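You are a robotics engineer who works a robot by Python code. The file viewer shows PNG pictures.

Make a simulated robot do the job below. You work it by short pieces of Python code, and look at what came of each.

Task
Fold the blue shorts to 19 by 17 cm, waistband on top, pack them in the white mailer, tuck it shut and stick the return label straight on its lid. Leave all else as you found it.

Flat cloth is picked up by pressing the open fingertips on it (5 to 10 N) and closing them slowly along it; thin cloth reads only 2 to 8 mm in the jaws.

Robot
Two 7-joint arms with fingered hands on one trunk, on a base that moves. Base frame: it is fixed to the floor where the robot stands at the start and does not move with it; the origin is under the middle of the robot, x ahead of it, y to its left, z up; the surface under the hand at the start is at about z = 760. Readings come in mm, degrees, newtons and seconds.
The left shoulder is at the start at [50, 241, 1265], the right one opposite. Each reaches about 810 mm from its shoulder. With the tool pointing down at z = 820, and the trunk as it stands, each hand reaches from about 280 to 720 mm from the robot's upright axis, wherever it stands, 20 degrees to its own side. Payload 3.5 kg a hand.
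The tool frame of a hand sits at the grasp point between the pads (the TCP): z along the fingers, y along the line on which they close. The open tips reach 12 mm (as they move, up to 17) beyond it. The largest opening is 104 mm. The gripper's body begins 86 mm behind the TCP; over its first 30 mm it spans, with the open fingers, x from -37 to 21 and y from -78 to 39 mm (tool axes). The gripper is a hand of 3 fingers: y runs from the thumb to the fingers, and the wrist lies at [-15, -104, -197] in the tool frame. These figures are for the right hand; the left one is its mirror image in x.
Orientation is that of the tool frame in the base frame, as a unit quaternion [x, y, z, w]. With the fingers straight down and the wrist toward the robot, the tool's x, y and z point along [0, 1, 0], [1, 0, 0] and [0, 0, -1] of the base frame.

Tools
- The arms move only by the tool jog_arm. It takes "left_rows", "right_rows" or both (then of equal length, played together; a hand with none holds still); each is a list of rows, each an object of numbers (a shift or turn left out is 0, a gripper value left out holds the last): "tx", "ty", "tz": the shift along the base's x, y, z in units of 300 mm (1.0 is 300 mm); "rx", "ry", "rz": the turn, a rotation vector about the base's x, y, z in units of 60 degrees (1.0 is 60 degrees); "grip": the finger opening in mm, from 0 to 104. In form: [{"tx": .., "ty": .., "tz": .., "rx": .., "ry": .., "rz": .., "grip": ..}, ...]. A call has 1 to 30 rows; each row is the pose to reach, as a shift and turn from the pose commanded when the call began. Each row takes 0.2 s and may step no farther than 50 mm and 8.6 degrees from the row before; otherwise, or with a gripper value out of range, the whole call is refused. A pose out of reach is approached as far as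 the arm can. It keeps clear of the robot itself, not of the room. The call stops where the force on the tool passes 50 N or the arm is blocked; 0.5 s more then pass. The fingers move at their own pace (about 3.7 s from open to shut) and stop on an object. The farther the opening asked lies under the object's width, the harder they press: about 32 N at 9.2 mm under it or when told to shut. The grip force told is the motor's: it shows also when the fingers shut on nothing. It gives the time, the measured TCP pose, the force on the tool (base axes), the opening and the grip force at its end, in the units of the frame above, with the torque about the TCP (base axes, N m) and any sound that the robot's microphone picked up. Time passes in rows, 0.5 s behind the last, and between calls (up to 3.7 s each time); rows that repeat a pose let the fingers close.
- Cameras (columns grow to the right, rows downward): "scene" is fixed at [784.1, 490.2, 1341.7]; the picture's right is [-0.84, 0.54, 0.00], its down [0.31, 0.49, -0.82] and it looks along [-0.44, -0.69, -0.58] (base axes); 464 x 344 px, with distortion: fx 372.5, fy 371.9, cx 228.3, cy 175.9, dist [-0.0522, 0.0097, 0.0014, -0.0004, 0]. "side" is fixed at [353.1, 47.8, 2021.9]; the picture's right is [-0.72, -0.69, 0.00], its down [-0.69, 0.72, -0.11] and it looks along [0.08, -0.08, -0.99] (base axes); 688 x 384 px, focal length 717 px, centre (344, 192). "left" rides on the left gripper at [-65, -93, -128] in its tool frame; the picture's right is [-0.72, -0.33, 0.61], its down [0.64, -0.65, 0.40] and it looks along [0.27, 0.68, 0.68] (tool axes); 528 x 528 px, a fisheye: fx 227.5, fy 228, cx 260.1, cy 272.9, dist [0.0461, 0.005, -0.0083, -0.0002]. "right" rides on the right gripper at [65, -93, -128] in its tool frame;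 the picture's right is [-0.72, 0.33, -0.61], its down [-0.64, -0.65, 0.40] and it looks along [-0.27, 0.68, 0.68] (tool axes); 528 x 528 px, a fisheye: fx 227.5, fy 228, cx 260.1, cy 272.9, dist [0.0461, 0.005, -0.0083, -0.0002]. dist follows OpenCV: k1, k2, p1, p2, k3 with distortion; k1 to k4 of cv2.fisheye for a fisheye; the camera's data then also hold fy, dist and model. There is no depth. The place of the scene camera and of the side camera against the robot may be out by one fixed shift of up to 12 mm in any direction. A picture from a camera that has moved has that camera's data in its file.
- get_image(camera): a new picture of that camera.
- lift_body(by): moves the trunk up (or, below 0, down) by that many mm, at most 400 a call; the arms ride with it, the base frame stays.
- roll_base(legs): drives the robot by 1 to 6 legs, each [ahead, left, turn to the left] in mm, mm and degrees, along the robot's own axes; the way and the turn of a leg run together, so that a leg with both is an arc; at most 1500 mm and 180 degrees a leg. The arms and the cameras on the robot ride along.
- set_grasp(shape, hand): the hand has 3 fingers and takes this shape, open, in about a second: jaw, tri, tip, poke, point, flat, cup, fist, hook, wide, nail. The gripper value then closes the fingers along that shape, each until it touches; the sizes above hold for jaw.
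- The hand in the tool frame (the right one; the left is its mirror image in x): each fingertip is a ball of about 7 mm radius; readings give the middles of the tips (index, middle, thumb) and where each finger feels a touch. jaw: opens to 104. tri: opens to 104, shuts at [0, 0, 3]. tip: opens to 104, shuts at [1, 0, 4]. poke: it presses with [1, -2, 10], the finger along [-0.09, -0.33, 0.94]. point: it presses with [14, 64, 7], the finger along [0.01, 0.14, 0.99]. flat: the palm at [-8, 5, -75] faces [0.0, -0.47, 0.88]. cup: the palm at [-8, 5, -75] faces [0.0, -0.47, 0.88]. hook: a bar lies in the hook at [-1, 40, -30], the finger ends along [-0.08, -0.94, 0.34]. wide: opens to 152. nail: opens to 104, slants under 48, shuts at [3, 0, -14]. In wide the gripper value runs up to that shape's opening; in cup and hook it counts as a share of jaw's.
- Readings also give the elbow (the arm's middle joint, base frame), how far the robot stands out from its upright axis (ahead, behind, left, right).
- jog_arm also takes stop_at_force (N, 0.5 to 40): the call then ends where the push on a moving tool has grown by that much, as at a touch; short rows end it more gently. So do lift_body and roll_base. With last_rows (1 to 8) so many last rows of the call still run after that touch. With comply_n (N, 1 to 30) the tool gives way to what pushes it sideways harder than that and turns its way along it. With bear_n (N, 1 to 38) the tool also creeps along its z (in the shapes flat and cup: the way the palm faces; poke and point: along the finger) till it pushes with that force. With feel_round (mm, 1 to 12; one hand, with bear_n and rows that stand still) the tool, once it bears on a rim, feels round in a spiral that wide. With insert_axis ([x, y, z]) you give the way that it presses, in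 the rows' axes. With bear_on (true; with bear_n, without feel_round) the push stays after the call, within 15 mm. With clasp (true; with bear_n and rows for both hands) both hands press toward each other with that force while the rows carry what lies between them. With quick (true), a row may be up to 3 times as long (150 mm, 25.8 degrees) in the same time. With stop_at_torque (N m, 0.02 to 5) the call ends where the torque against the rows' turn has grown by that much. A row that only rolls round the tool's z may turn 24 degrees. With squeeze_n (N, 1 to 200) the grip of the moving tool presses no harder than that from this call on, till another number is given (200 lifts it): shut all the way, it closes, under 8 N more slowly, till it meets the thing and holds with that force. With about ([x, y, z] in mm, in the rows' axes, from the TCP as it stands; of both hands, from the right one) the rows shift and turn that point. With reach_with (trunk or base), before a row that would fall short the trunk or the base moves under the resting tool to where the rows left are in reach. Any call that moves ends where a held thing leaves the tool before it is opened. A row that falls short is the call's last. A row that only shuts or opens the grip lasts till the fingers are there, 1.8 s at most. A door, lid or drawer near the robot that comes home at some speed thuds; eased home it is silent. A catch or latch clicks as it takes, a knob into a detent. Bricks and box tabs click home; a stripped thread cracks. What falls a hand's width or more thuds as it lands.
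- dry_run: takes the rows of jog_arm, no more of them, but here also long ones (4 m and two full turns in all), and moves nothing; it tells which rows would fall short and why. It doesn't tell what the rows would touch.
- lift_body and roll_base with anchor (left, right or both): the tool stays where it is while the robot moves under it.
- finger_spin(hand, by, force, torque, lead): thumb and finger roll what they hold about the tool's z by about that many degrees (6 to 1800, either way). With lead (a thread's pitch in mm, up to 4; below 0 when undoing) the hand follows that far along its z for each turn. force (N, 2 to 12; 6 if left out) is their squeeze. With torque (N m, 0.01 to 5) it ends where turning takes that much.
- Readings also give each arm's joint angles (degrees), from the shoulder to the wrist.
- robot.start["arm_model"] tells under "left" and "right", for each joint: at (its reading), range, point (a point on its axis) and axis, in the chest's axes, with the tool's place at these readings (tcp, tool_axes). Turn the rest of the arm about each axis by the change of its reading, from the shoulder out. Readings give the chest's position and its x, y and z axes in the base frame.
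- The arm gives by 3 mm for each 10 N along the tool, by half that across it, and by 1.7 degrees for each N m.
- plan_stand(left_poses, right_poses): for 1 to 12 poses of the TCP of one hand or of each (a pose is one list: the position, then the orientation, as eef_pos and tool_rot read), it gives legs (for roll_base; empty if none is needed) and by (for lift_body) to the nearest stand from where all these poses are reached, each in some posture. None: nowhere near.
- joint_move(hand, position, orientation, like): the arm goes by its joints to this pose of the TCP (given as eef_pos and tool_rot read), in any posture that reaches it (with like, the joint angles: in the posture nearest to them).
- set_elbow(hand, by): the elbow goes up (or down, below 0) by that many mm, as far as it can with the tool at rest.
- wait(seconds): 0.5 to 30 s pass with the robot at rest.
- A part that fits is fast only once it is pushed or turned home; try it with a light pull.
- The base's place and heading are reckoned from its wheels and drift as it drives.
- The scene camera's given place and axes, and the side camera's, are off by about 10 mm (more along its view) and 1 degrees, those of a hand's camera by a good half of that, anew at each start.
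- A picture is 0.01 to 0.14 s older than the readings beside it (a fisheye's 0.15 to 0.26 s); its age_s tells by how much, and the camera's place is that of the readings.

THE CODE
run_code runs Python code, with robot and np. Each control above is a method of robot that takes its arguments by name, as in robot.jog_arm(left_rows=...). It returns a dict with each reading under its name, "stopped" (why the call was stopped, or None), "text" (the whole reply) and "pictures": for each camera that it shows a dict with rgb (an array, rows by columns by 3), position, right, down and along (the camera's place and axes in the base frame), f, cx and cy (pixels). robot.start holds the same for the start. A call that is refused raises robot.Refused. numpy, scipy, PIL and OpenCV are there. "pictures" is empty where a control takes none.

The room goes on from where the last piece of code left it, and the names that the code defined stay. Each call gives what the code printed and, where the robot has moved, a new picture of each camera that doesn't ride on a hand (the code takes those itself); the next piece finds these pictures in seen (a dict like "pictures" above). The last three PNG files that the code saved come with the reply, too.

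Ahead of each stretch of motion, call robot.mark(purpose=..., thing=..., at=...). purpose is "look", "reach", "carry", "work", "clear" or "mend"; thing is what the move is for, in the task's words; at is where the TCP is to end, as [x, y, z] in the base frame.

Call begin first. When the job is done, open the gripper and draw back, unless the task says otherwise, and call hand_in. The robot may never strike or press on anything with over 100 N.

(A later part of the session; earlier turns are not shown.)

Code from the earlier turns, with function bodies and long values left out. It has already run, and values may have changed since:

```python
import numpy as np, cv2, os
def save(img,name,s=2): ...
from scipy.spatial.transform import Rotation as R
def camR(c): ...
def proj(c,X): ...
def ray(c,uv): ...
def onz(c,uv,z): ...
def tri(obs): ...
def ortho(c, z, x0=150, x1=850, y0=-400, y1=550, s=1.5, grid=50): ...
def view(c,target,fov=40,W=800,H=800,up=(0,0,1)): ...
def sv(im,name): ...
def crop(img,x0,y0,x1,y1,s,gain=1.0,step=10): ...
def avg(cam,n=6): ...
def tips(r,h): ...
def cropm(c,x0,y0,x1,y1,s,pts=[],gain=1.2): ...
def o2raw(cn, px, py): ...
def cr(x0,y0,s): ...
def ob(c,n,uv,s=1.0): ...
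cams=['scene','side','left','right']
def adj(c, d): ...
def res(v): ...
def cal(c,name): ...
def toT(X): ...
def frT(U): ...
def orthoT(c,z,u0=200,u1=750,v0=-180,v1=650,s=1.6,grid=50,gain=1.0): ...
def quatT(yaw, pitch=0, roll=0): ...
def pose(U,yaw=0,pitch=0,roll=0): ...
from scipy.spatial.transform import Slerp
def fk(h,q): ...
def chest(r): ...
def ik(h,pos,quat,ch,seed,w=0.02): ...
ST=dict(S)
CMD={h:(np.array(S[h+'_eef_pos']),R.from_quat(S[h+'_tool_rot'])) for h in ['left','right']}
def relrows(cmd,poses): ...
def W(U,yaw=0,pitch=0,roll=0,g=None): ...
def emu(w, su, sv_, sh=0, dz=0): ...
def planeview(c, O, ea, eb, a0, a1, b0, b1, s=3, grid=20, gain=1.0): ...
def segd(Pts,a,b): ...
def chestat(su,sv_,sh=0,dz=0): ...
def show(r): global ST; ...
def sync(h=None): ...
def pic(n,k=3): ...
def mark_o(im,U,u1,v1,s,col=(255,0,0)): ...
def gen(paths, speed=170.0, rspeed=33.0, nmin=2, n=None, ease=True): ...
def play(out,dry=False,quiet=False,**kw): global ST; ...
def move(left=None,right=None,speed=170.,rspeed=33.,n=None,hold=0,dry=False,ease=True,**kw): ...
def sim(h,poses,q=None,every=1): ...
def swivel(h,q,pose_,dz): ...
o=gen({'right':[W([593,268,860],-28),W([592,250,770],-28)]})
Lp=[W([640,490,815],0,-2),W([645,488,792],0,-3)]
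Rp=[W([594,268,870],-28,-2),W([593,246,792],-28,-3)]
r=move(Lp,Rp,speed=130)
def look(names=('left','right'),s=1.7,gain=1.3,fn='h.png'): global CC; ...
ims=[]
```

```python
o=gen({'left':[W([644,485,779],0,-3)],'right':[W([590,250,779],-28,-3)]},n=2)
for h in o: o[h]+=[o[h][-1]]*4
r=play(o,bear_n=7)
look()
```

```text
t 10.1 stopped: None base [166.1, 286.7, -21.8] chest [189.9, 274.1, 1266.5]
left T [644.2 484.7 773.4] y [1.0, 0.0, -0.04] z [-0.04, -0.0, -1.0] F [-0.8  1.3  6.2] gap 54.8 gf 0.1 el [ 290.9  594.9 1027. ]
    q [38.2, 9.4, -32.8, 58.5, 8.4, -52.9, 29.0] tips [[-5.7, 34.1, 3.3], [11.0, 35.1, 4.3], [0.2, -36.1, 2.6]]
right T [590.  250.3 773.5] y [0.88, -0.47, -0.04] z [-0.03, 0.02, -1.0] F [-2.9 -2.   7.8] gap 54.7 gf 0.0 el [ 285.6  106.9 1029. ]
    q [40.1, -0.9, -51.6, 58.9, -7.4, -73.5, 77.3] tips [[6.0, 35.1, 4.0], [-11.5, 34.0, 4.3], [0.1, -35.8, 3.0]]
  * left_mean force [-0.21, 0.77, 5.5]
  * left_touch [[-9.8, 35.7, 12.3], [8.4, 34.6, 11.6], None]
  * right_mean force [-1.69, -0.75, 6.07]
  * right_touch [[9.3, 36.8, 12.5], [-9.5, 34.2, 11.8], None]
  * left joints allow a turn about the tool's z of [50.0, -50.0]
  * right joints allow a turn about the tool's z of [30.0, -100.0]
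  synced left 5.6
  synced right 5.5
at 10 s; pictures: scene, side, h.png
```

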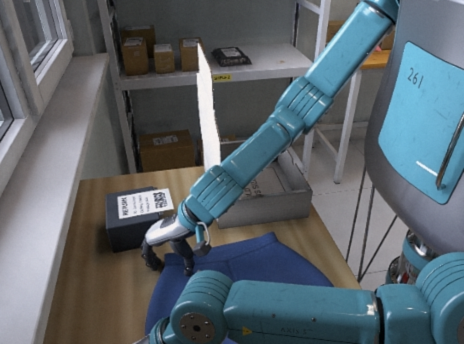

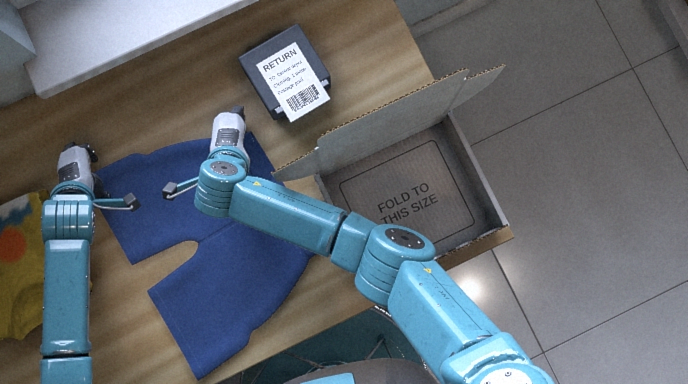

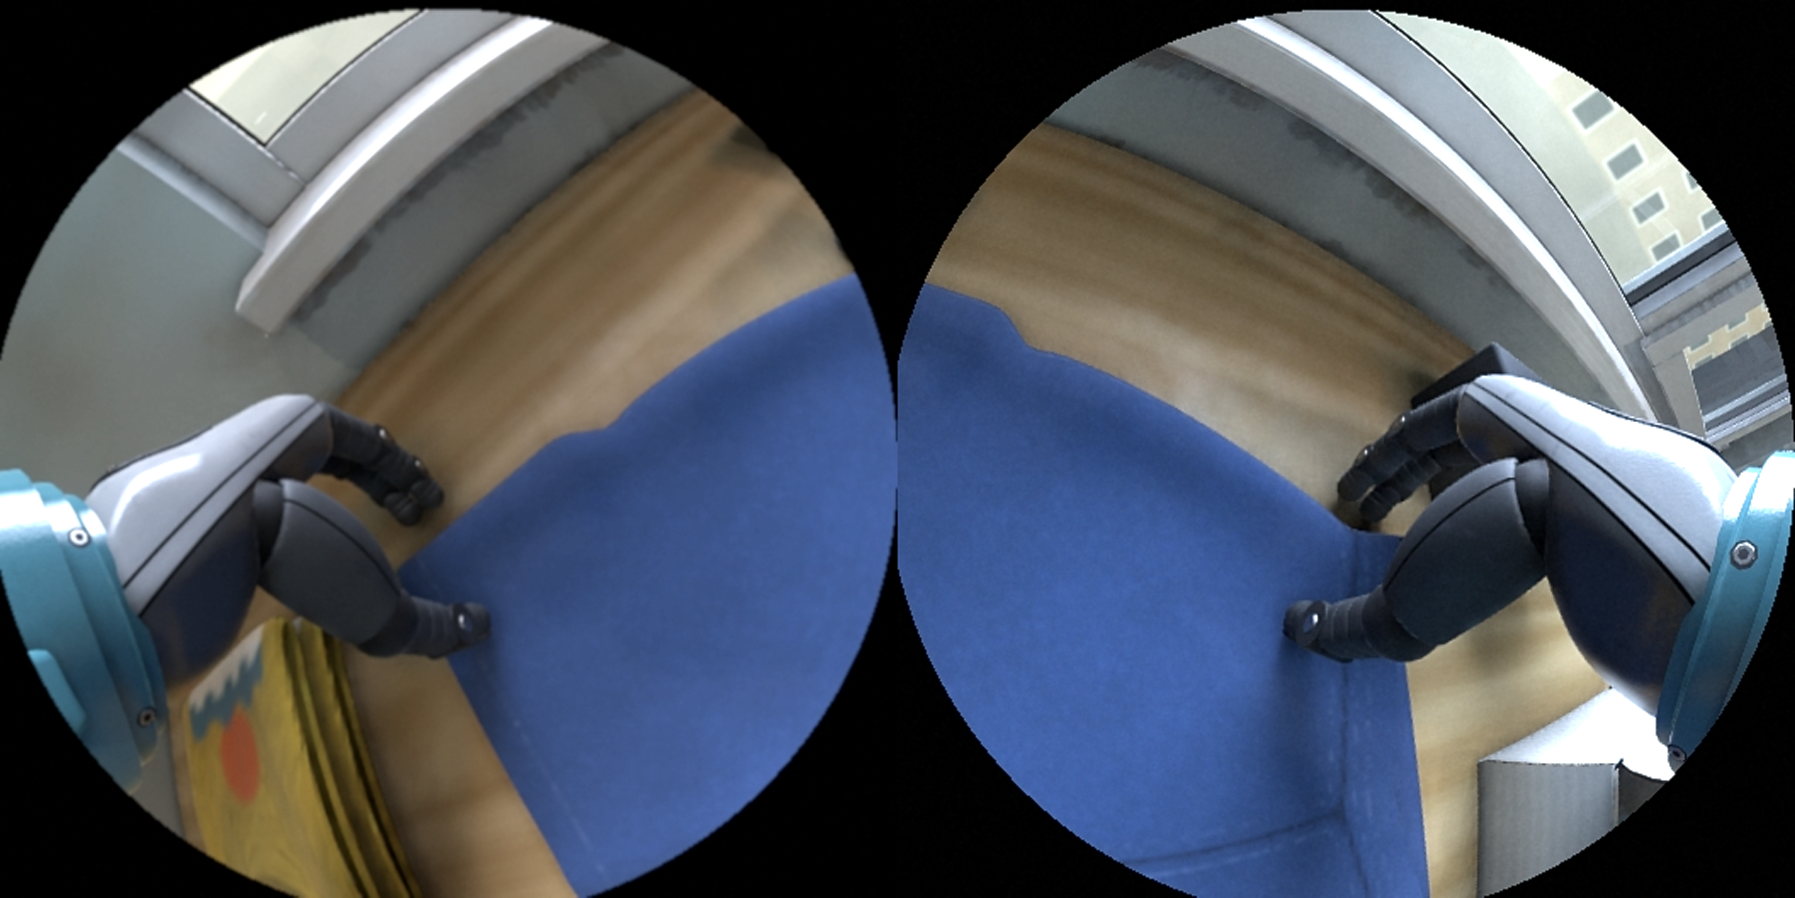

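```python
robot.mark(purpose='work',thing='blue shorts',at=list(map(float,frT([620,485,773]))))
def closing(h,quat,g0,share=0.5,step=5.,gend=12,hold=3,pre=2):
    p0=CMD[h][0]; ro=R.from_quat(quat); y=ro.as_matrix()[:,1].copy(); y[2]=0; y/=np.linalg.norm(y)
    sl=Slerp([0,1],R.concatenate([CMD[h][1],ro]))
    out=[(p0,sl((i+1)/pre),None) for i in range(pre)]
    g=g0
    while g-step>=gend:
        g-=step; out.append((p0-y*(g0-g)*share,ro,g))
    out+=[(p0-y*(g0-6)*share,ro,0)]*hold
    return out
o={'left':closing('left',quatT(0,0),56),'right':closing('right',quatT(-28,0),56)}
r=play(o,bear_n=7)
look()
```

```text
t 13.3 stopped: None base [166.1, 286.7, -21.8] chest [190.3, 273.9, 1266.5]
left T [619.1 482.8 770.9] y [1.0, -0.0, -0.01] z [-0.01, -0.01, -1.0] F [ 0.1 -2.4  8. ] gap 8.8 gf 32.0 el [ 262.2  608.6 1010. ]
    q [31.8, 11.9, -32.5, 68.5, 5.8, -54.4, 31.6] tips [[-7.2, 9.5, 3.3], [10.6, 12.2, 2.0], [2.3, 1.6, -1.7]]
right T [568.  263.8 770.6] y [0.88, -0.47, -0.01] z [-0.01, 0.0, -1.0] F [0.6 1.8 8.1] gap 8.0 gf 32.0 el [ 271.   108.8 1018. ]
    q [36.7, -1.0, -53.6, 63.6, -11.3, -76.6, 79.9] tips [[12.6, 6.7, 1.6], [-11.8, 10.2, 2.3], [0.6, 2.5, -1.6]]
  * left_mean force [0.29, -1.05, 6.3]
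  * left_touch [[-7.5, 9.7, 11.3], None, None]
  * right_mean force [0.68, -1.01, 6.51]
  * right_touch [[9.0, 7.6, 9.9], None, None]
  * left joints allow a turn about the tool's z of [70.0, -70.0]
  * right joints allow a turn about the tool's z of [30.0, -120.0]
  synced left 3.1
  synced right 3.4
at 13 s; pictures: scene, side, h.png
```

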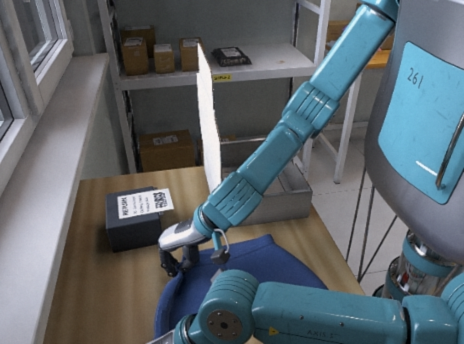

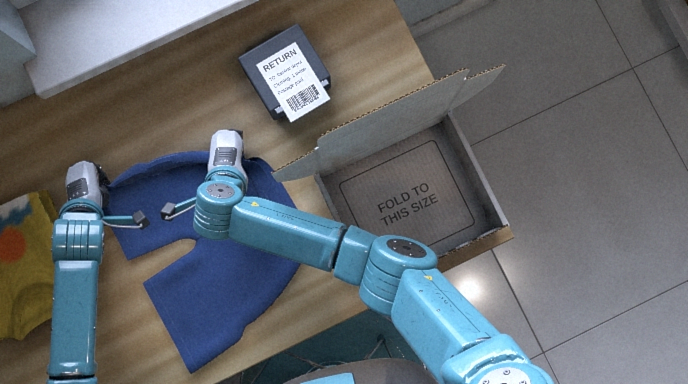

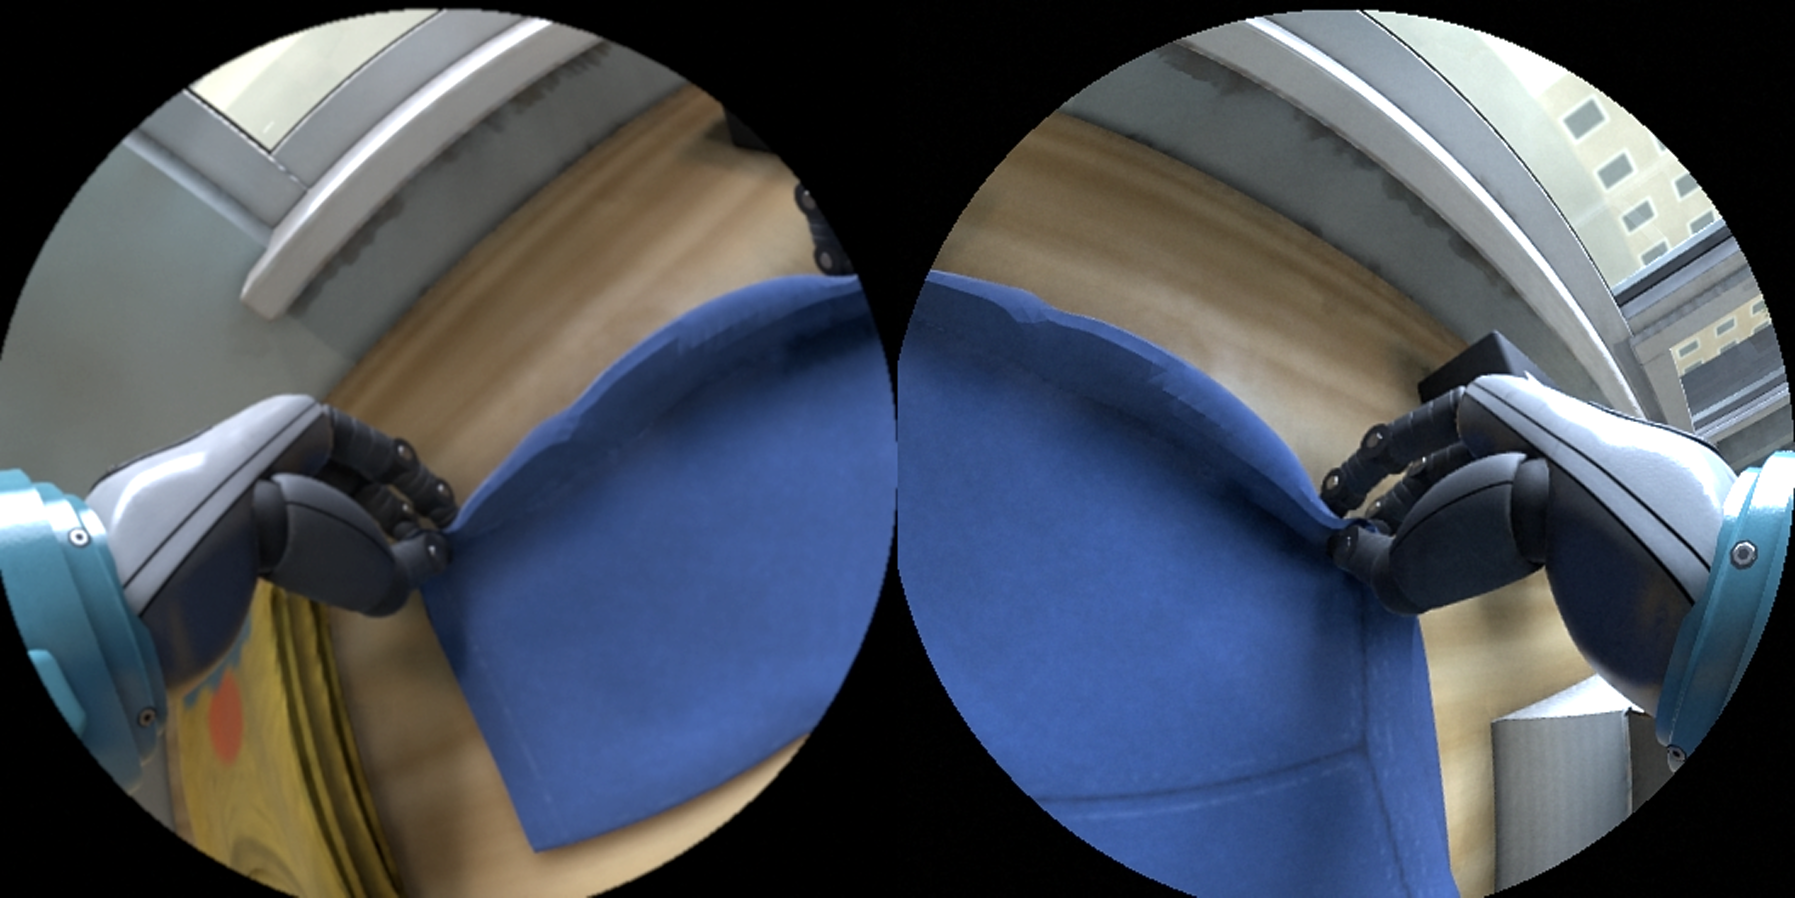

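```python
sv(orthoT(CC['side'],767,220,700,140,600,2.2,gain=1.2),'a.png')
ims=[]
for n in ['left','right']:
    im=orthoT(CC[n],767,400,700,170,560,2.2,gain=1.3)
    for t in tips(ST,n): mark_o(im,toT(t),700,560,2.2)
    ims.append(im)
sv(np.hstack(ims),'b.png')
```

```text
at 13 s; pictures: a.png, b.png
```

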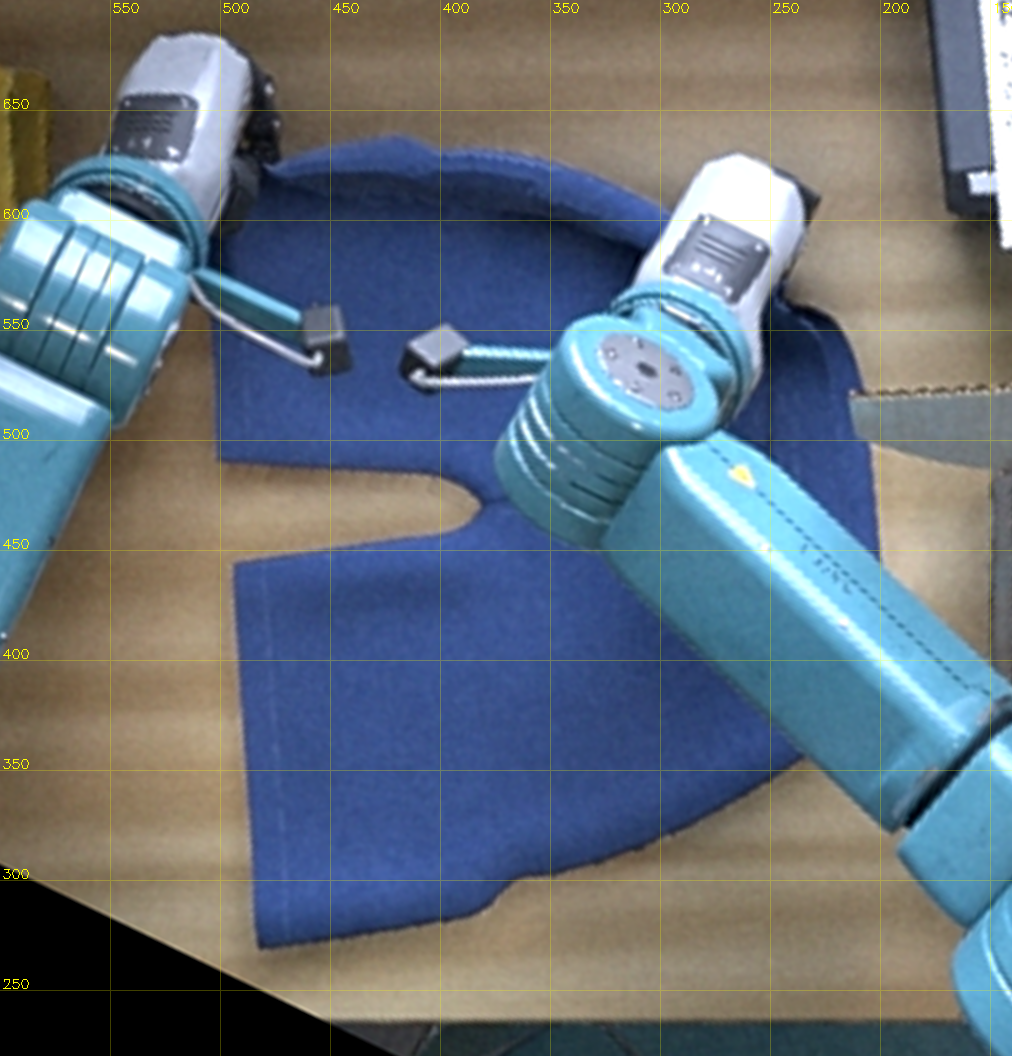

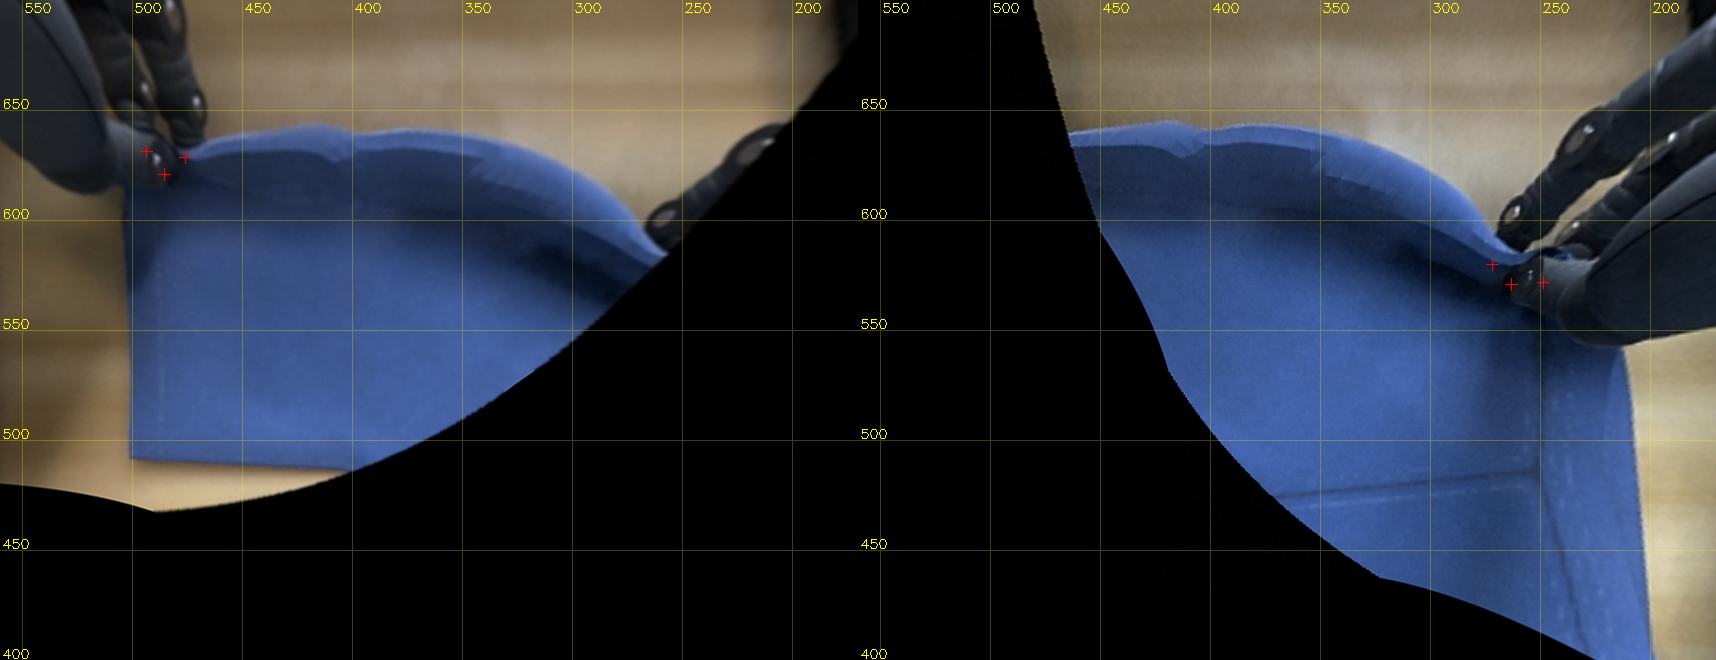

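```python
Lp=[W([592,481,838],0),W([530,476,895],1),W([455,470,915],3),W([375,463,893],5),W([312,457,840],7),W([285,454,795],8)]
Rp=[W([550,265,815],-27),W([515,263,850],-19),W([470,258,862],-8),W([425,246,848],6),W([389,232,818],17),W([373,226,795],22)]
robot.mark(purpose='work',thing='blue shorts',at=list(map(float,Lp[-1][0])))
move(Lp,Rp,dry=True,speed=130,rspeed=25)
r=move(Lp,Rp,speed=130,rspeed=25)
look()
sv(orthoT(CC['side'],770,220,600,140,600,2.2,gain=1.2),'a.png')
```

```text
rows 18 ['every row is in reach']
t 17.6 stopped: None base [166.1, 286.7, -21.8] chest [191.6, 273.5, 1266.0]
left T [283.8 454.2 791.6] y [0.99, 0.14, -0.01] z [-0.01, 0.0, -1.0] F [ 1.7 -5.   0.9] gap 5.6 gf 31.8 el [ 16.9 681.9 999. ]
    q [-17.8, 26.7, -48.4, 128.3, -33.7, -77.4, 64.9] tips [[-7.6, 8.8, 3.1], [10.9, 13.0, 4.2], [3.5, 1.6, -1.8]]
right T [370.2 226.1 791.2] y [0.92, 0.38, -0.0] z [-0.0, -0.0, -1.0] F [-1.8  5.4 -0.2] gap 3.3 gf 32.6 el [ 164.6  -80.6 1018. ]
    q [18.1, 37.4, -66.6, 119.5, -1.9, -64.7, 52.3] tips [[6.1, 8.6, 3.3], [-11.4, 12.1, 5.3], [-3.5, 3.3, -0.8]]
  * left joints allow a turn about the tool's z of [300.0, 0.0]
  * right joints allow a turn about the tool's z of [90.0, -260.0]
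at 18 s; pictures: scene, side, h.png, a.png
```

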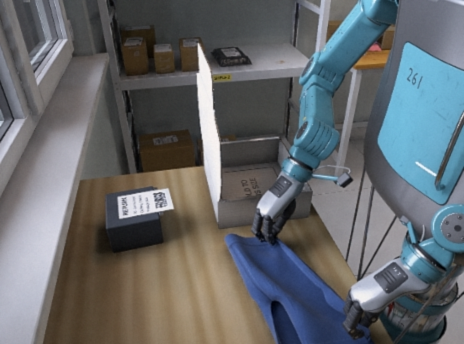

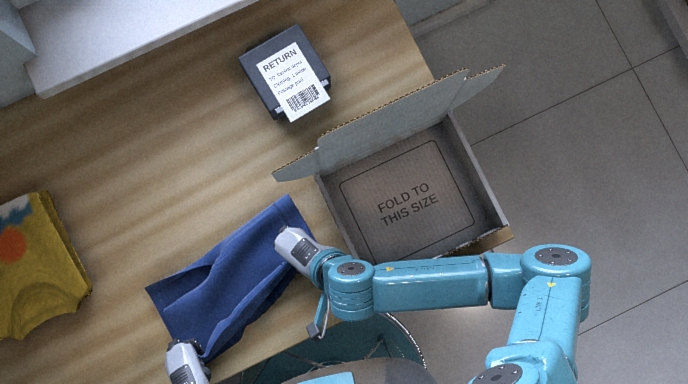

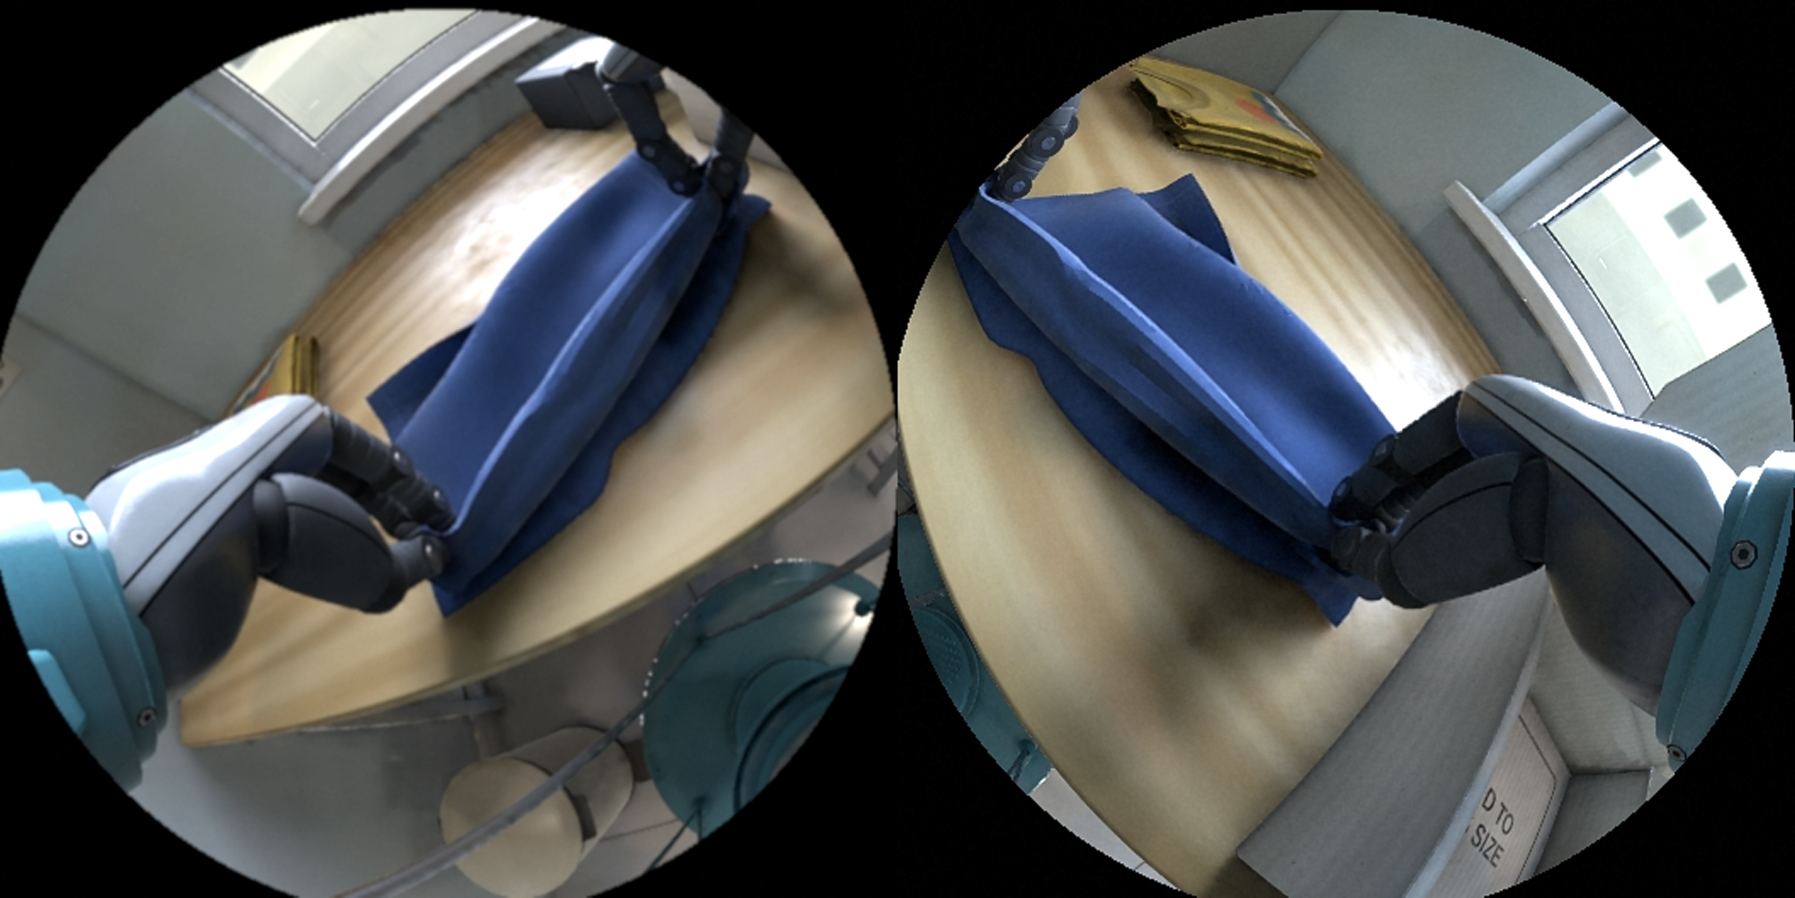

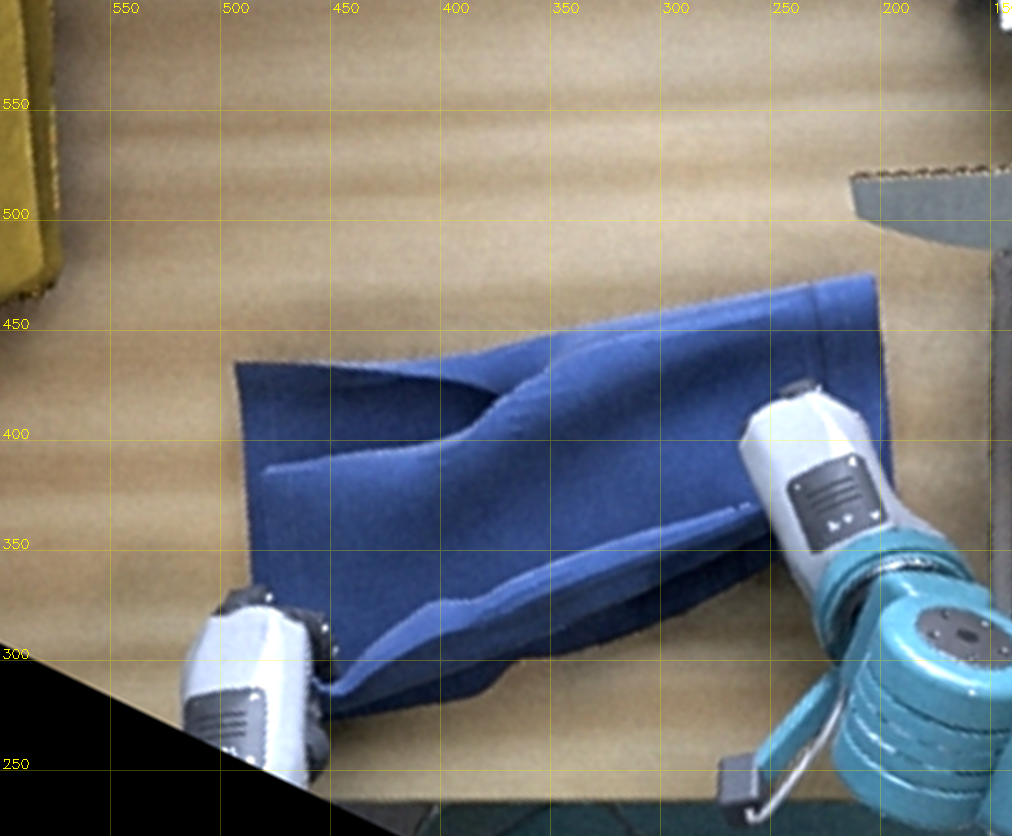

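```python
CC={n:pic(n,5) for n in cams}
sv(crop(CC['scene']['rgb'],210,215,400,344,7,1.6),'a.png')
sv(view(CC['right'],frT([370,400,775]),fov=75,W=1200,H=900)['rgb'].astype(float).__mul__(1.7).clip(0,255).astype(np.uint8),'b.png')
sv(view(CC['left'],frT([360,400,775]),fov=80,W=1200,H=900)['rgb'].astype(float).__mul__(1.8).clip(0,255).astype(np.uint8),'c.png')
```

```text
at 18 s; pictures: a.png, b.png, c.png
```

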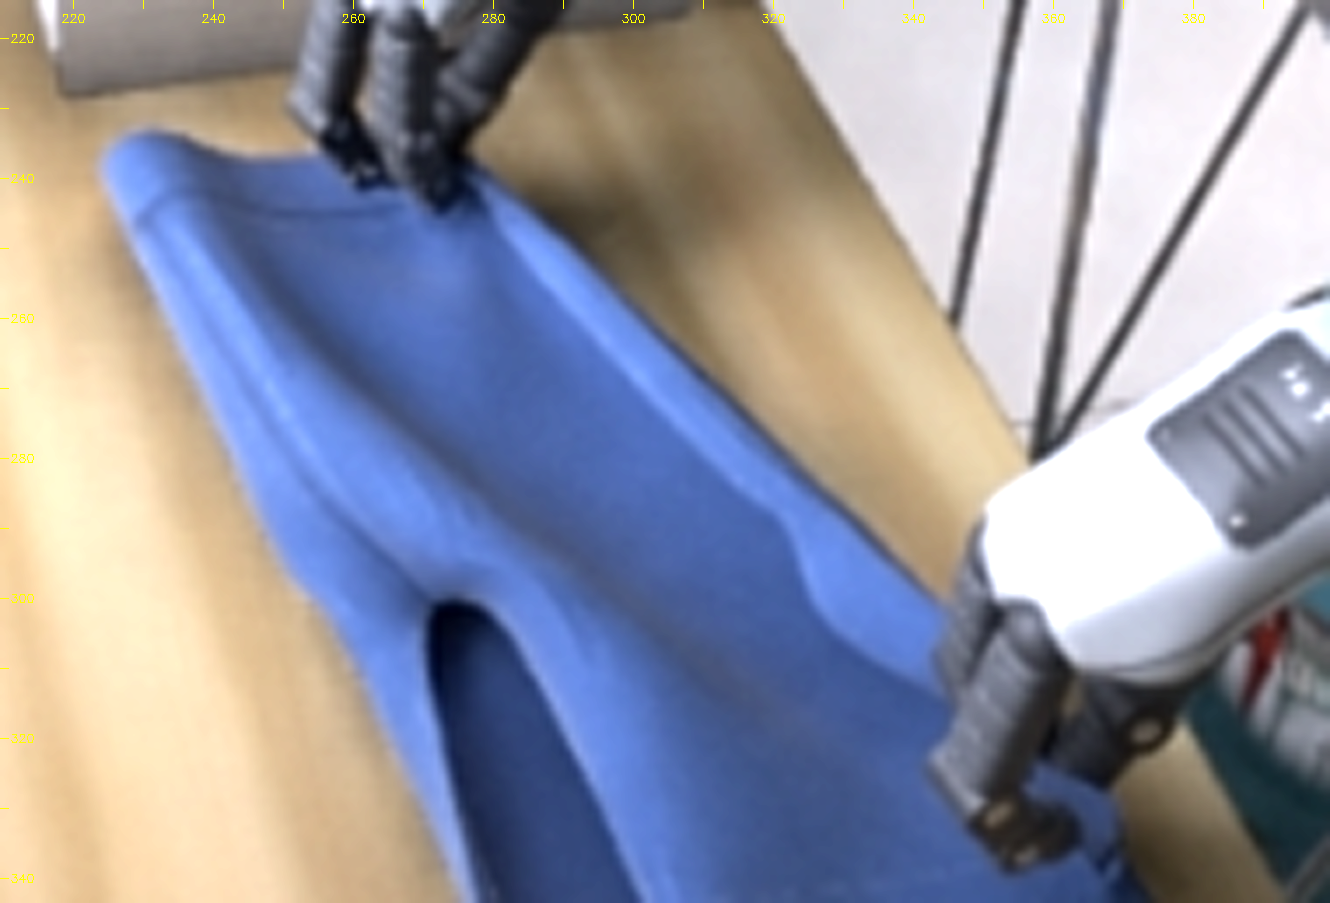

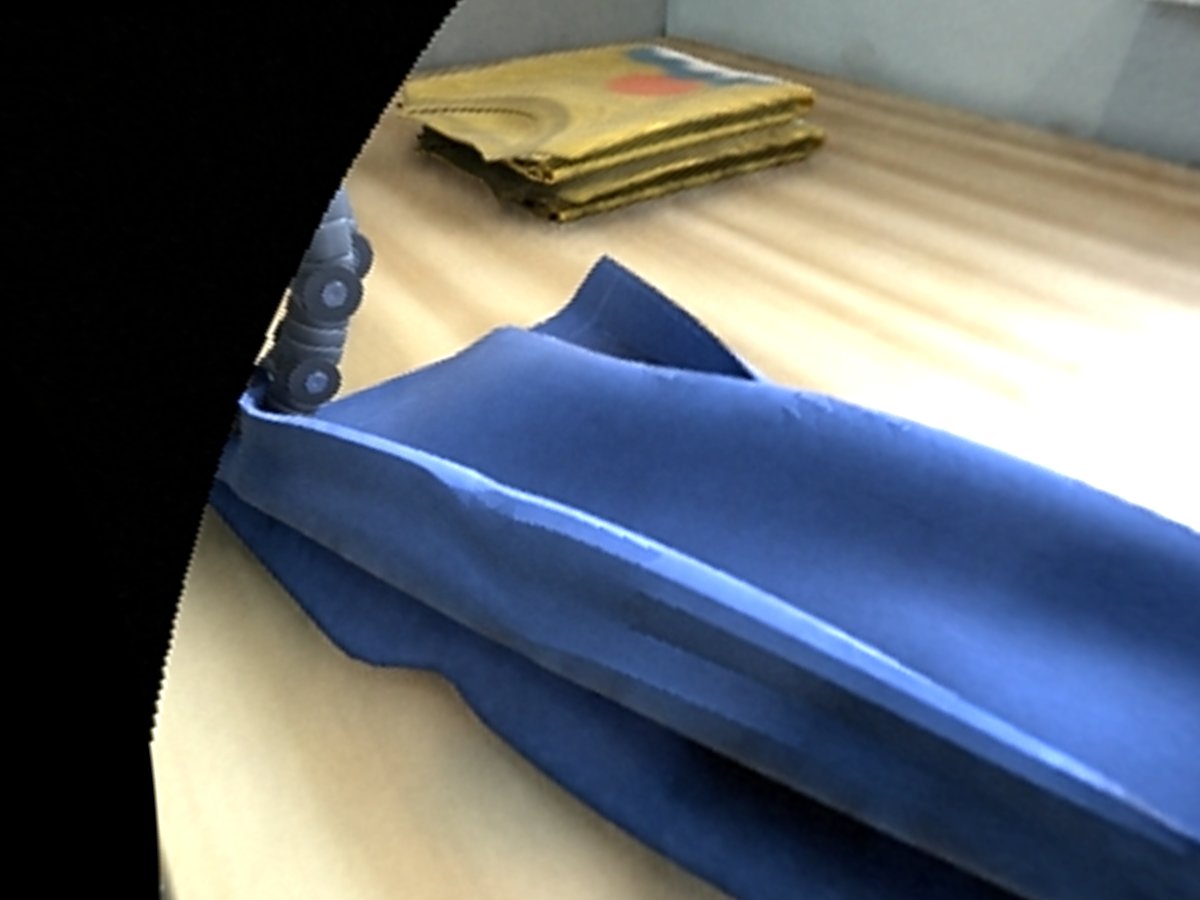

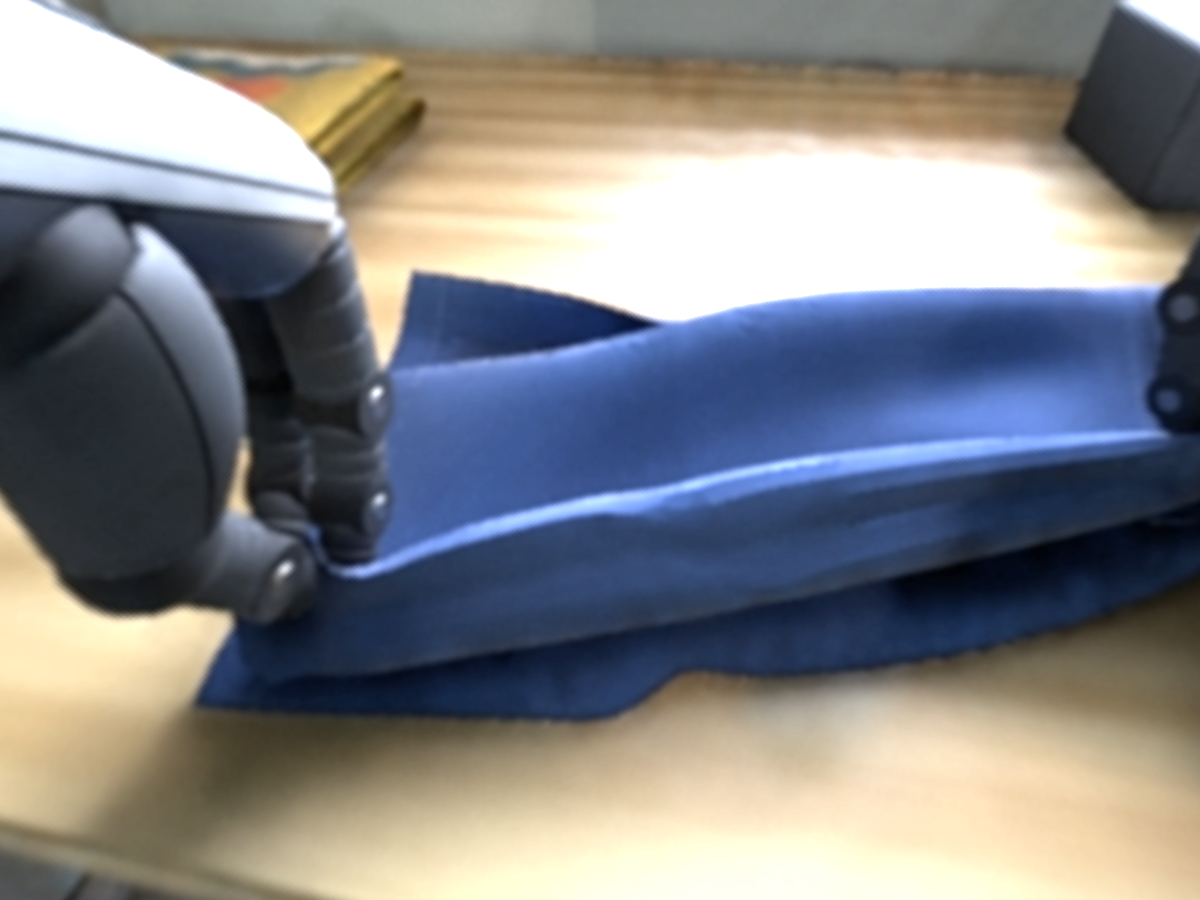

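```python
vr=view(CC['right'],frT([370,400,775]),fov=75,W=1200,H=900); vl=view(CC['left'],frT([360,400,775]),fov=80,W=1200,H=900)
def so(px,py,z,u1,v1,s,c=None): return proj(c or CC['side'],frT([u1-py/s,v1-px/s,z]))
def T3(obs):
    X,e=tri(obs); return toT(X),e
D=cr(210,215,7)
print('top inner corner',T3([(CC['side'],so(264,470,770,600,600,2.2)),(vr,(503,327))]))
print('bottom inner corner',T3([(CC['side'],so(234,363,770,600,600,2.2)),(vr,(606,255)),(vl,(413,272))]))
print('crotch',T3([(CC['side'],so(497,398,770,600,600,2.2)),(CC['scene'],D(435,603))]))
print('notch on seam',T3([(CC['side'],so(470,603,770,600,600,2.2)),(vr,(490,490)),(vl,(640,497))]))
print('wall foot hem',toT(onz(vl,(268,683),768)),'bottom outer corner',toT(onz(vl,(197,706),768)))
print('wall foot mid',toT(onz(vl,(700,620),770)),toT(onz(vr,(560,672),770)))
print('waist fold',T3([(CC['side'],so(812,285,770,600,600,2.2)),(CC['scene'],D(135,218))]))
```

```text
top inner corner (array([384.9, 479.5, 774.8]), [1.4, 1.4])
bottom inner corner (array([434.5, 488.3, 786.1]), [1.5, 1.5, 0.9])
crotch (array([417.5, 372.3, 782.4]), [0.6, 0.6])
notch on seam (array([325.5, 382.8, 793.9]), [0.6, 0.3, 0.4])
wall foot hem [273.1 463.7 768. ] bottom outer corner [264.7 476.8 768. ]
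wall foot mid [308.5 364.5 770. ] [319.7 345.2 770. ]
waist fold (array([468.2, 230. , 788.4]), [0.0, 0.0])
at 18 s; pictures: none, as the robot has not moved
```

```python
Lp=[W([335,459,850],7),W([400,466,900],5),W([452,472,918],4),W([400,467,880],5),W([360,463,838],6),W([332,460,797],7)]
Rp=[W([402,236,820],16),W([435,250,848],5),W([462,259,860],-3),W([435,250,842],6),W([410,240,820],13),W([392,234,797],18)]
robot.mark(purpose='mend',thing='blue shorts',at=list(map(float,Lp[-1][0])))
move(Lp,Rp,dry=True,speed=110,rspeed=25)
r=move(Lp,Rp,speed=110,rspeed=25)
look()
sv(orthoT(CC['side'],770,220,600,140,600,2.2,gain=1.2),'a.png')
```

```text
rows 18 ['every row is in reach']
t 21.7 stopped: None base [166.1, 286.7, -21.8] chest [191.6, 273.6, 1266.2]
left T [330.9 461.6 792.7] y [0.99, 0.12, -0.01] z [-0.01, 0.0, -1.0] F [-0.  -2.2  1. ] gap 5.6 gf 31.6 el [ 46.5 677.1 990. ]
    q [-11.7, 25.6, -43.7, 125.8, -25.5, -76.7, 59.5] tips [[-7.6, 8.8, 3.1], [10.9, 13.0, 4.2], [3.5, 1.6, -1.8]]
right T [390.8 232.6 793.1] y [0.95, 0.31, -0.0] z [-0.0, -0.01, -1.0] F [-0.9  2.9 -0.3] gap 3.0 gf 32.1 el [ 174.   -63.1 1011. ]
    q [19.5, 33.6, -65.2, 116.6, -2.1, -68.0, 53.9] tips [[6.1, 8.6, 3.3], [-13.6, 12.2, 5.1], [-4.6, 2.6, -2.2]]
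  * left joints allow a turn about the tool's z of [320.0, -50.0]
  * right joints allow a turn about the tool's z of [80.0, -250.0]
at 22 s; pictures: scene, side, h.png, a.png
```

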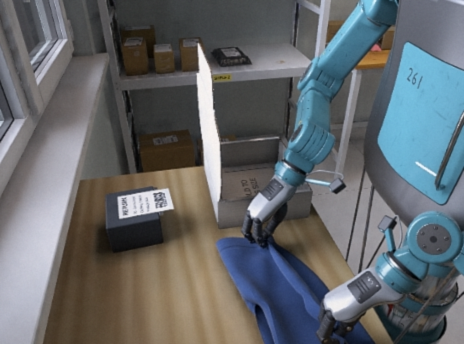

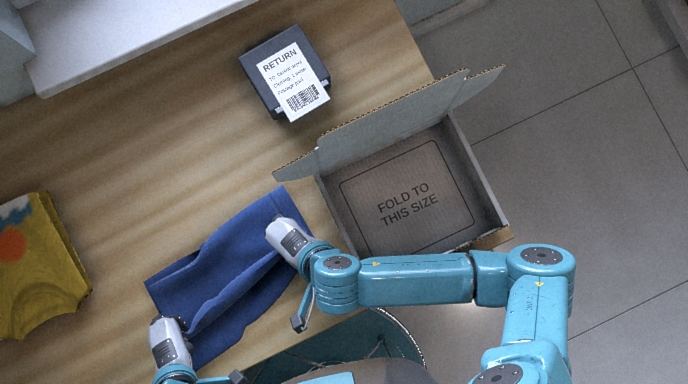

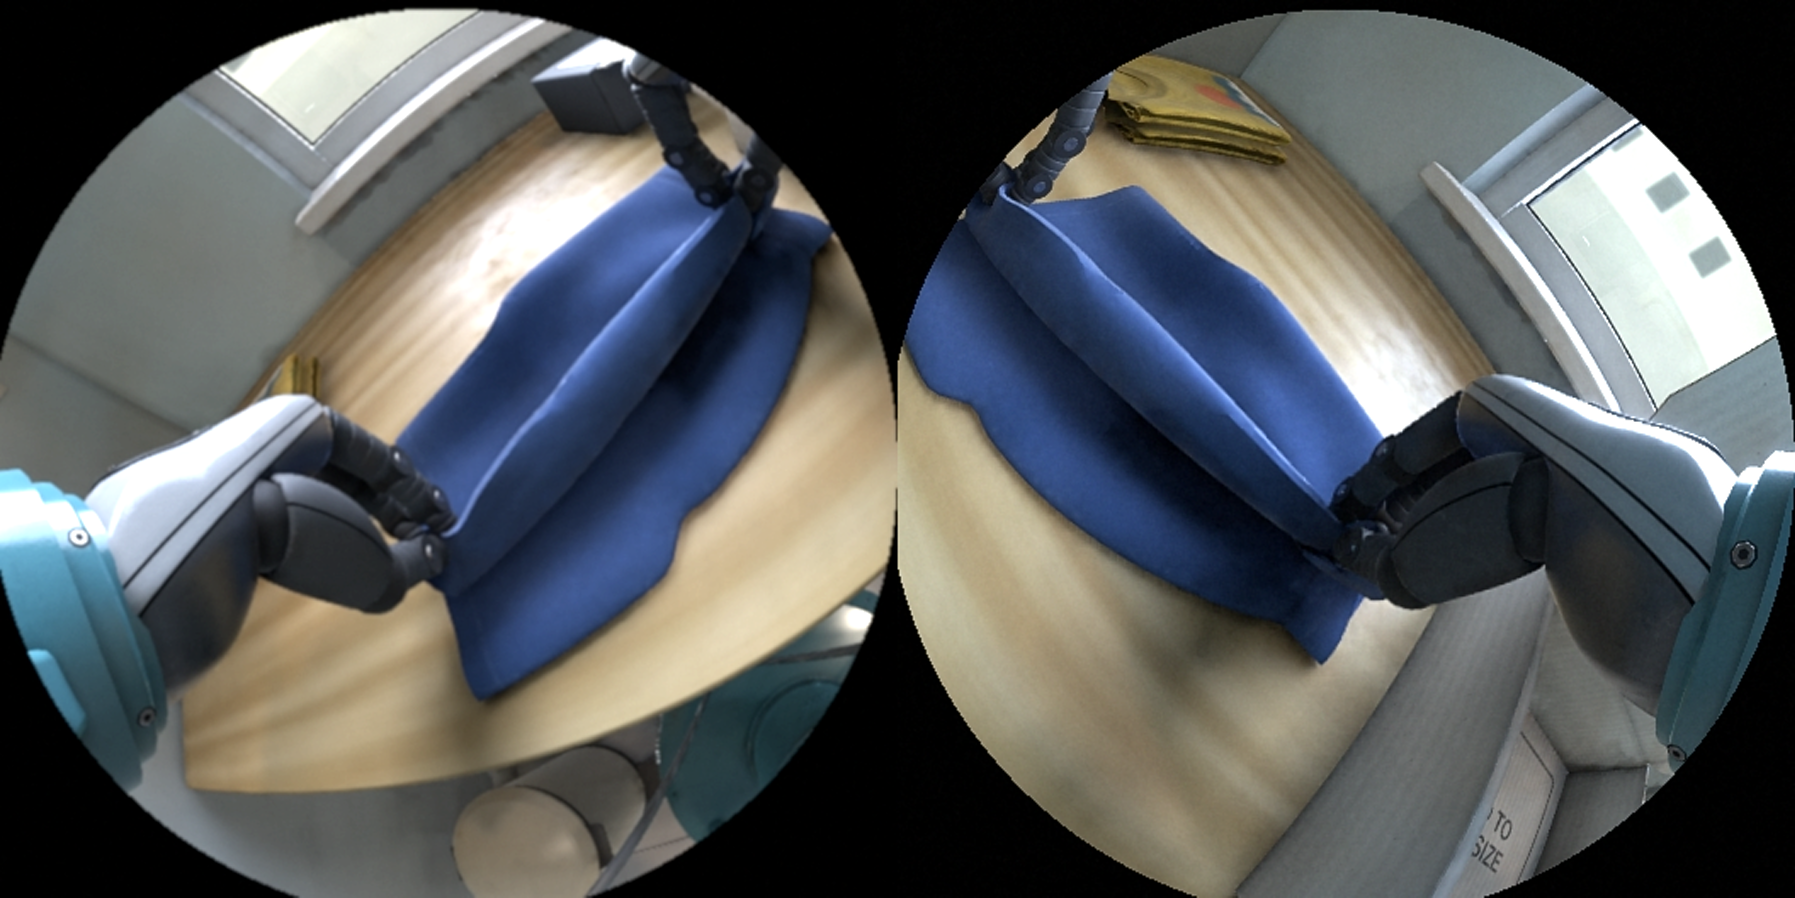

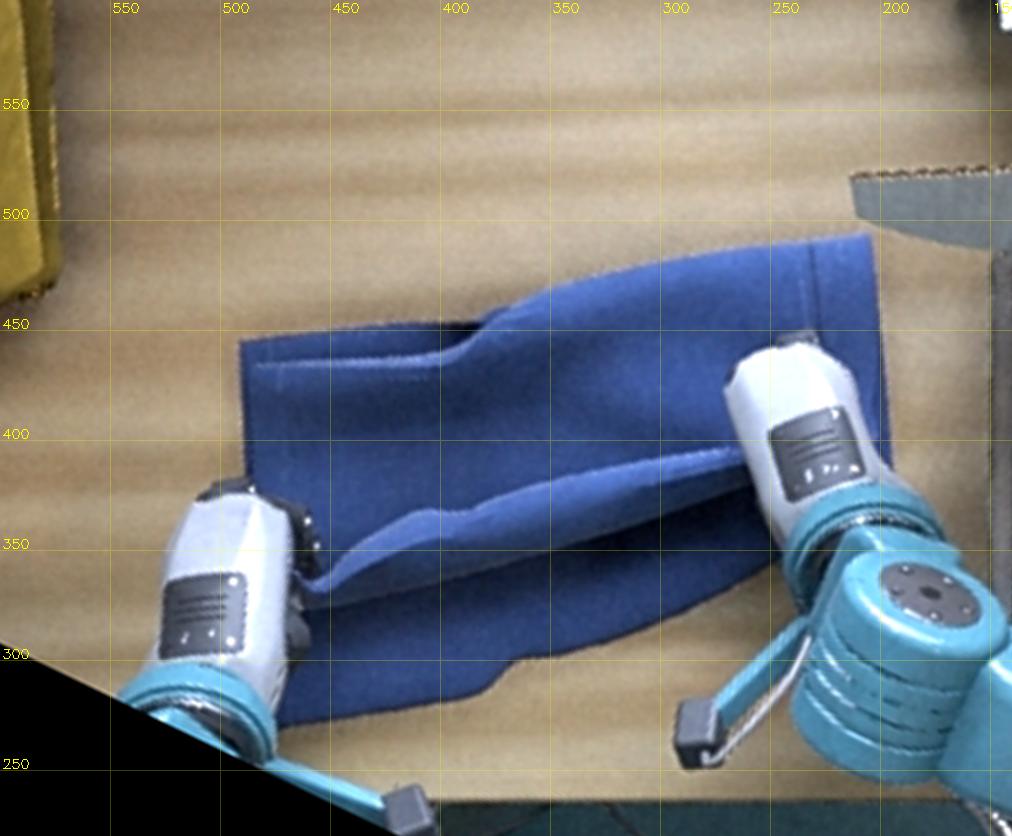

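```python
def seq(*parts):
    return [w for p in parts for w in p]
Lr=[W([324,460,796],7,g=14),W([318,459,795],7,g=24),W([312,458,794],7,g=30),W([304,457,793],7),W([294,456,792],7),W([283,455,792],7),W([272,454,794],7),W([264,455,802],7),W([264,462,825],6),W([272,475,860],4),W([285,490,895],0),W([295,500,915],-3)]
Rr=[W([385,231,796],18,g=14),W([379,229,795],18,g=24),W([373,227,794],18,g=30),W([365,225,793],18),W([356,222,792],18),W([347,219,792],18),W([338,216,794],18),W([330,214,802],18),W([326,212,825],18),W([322,208,860],18),W([318,200,895],18),W([316,195,915],18)]
robot.mark(purpose='clear',thing='blue shorts',at=list(map(float,Lr[-1][0])))
o={'left':Lr,'right':Rr}
play(o,dry=True)
```

```text
rows 12 ["left hand would fall short: row 8, 9, 10, 11, 12 (row 8: the arm would meet the robot's body; short by 12.0 mm and 0.0 degrees; the last pose is in reach with the trunk moved by 100.0 mm; with reach_with the robot looks for a place from which the rows are in reach)", "right hand would fall short: row 11, 12 (row 11: the arm would meet the robot's body; short by 17.0 mm and 0.0 degrees; the last pose is in reach with the trunk moved by 50.0 mm; with reach_with the robot looks for a place from which the rows are in reach)"]
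at 22 s; pictures: scene, side
```

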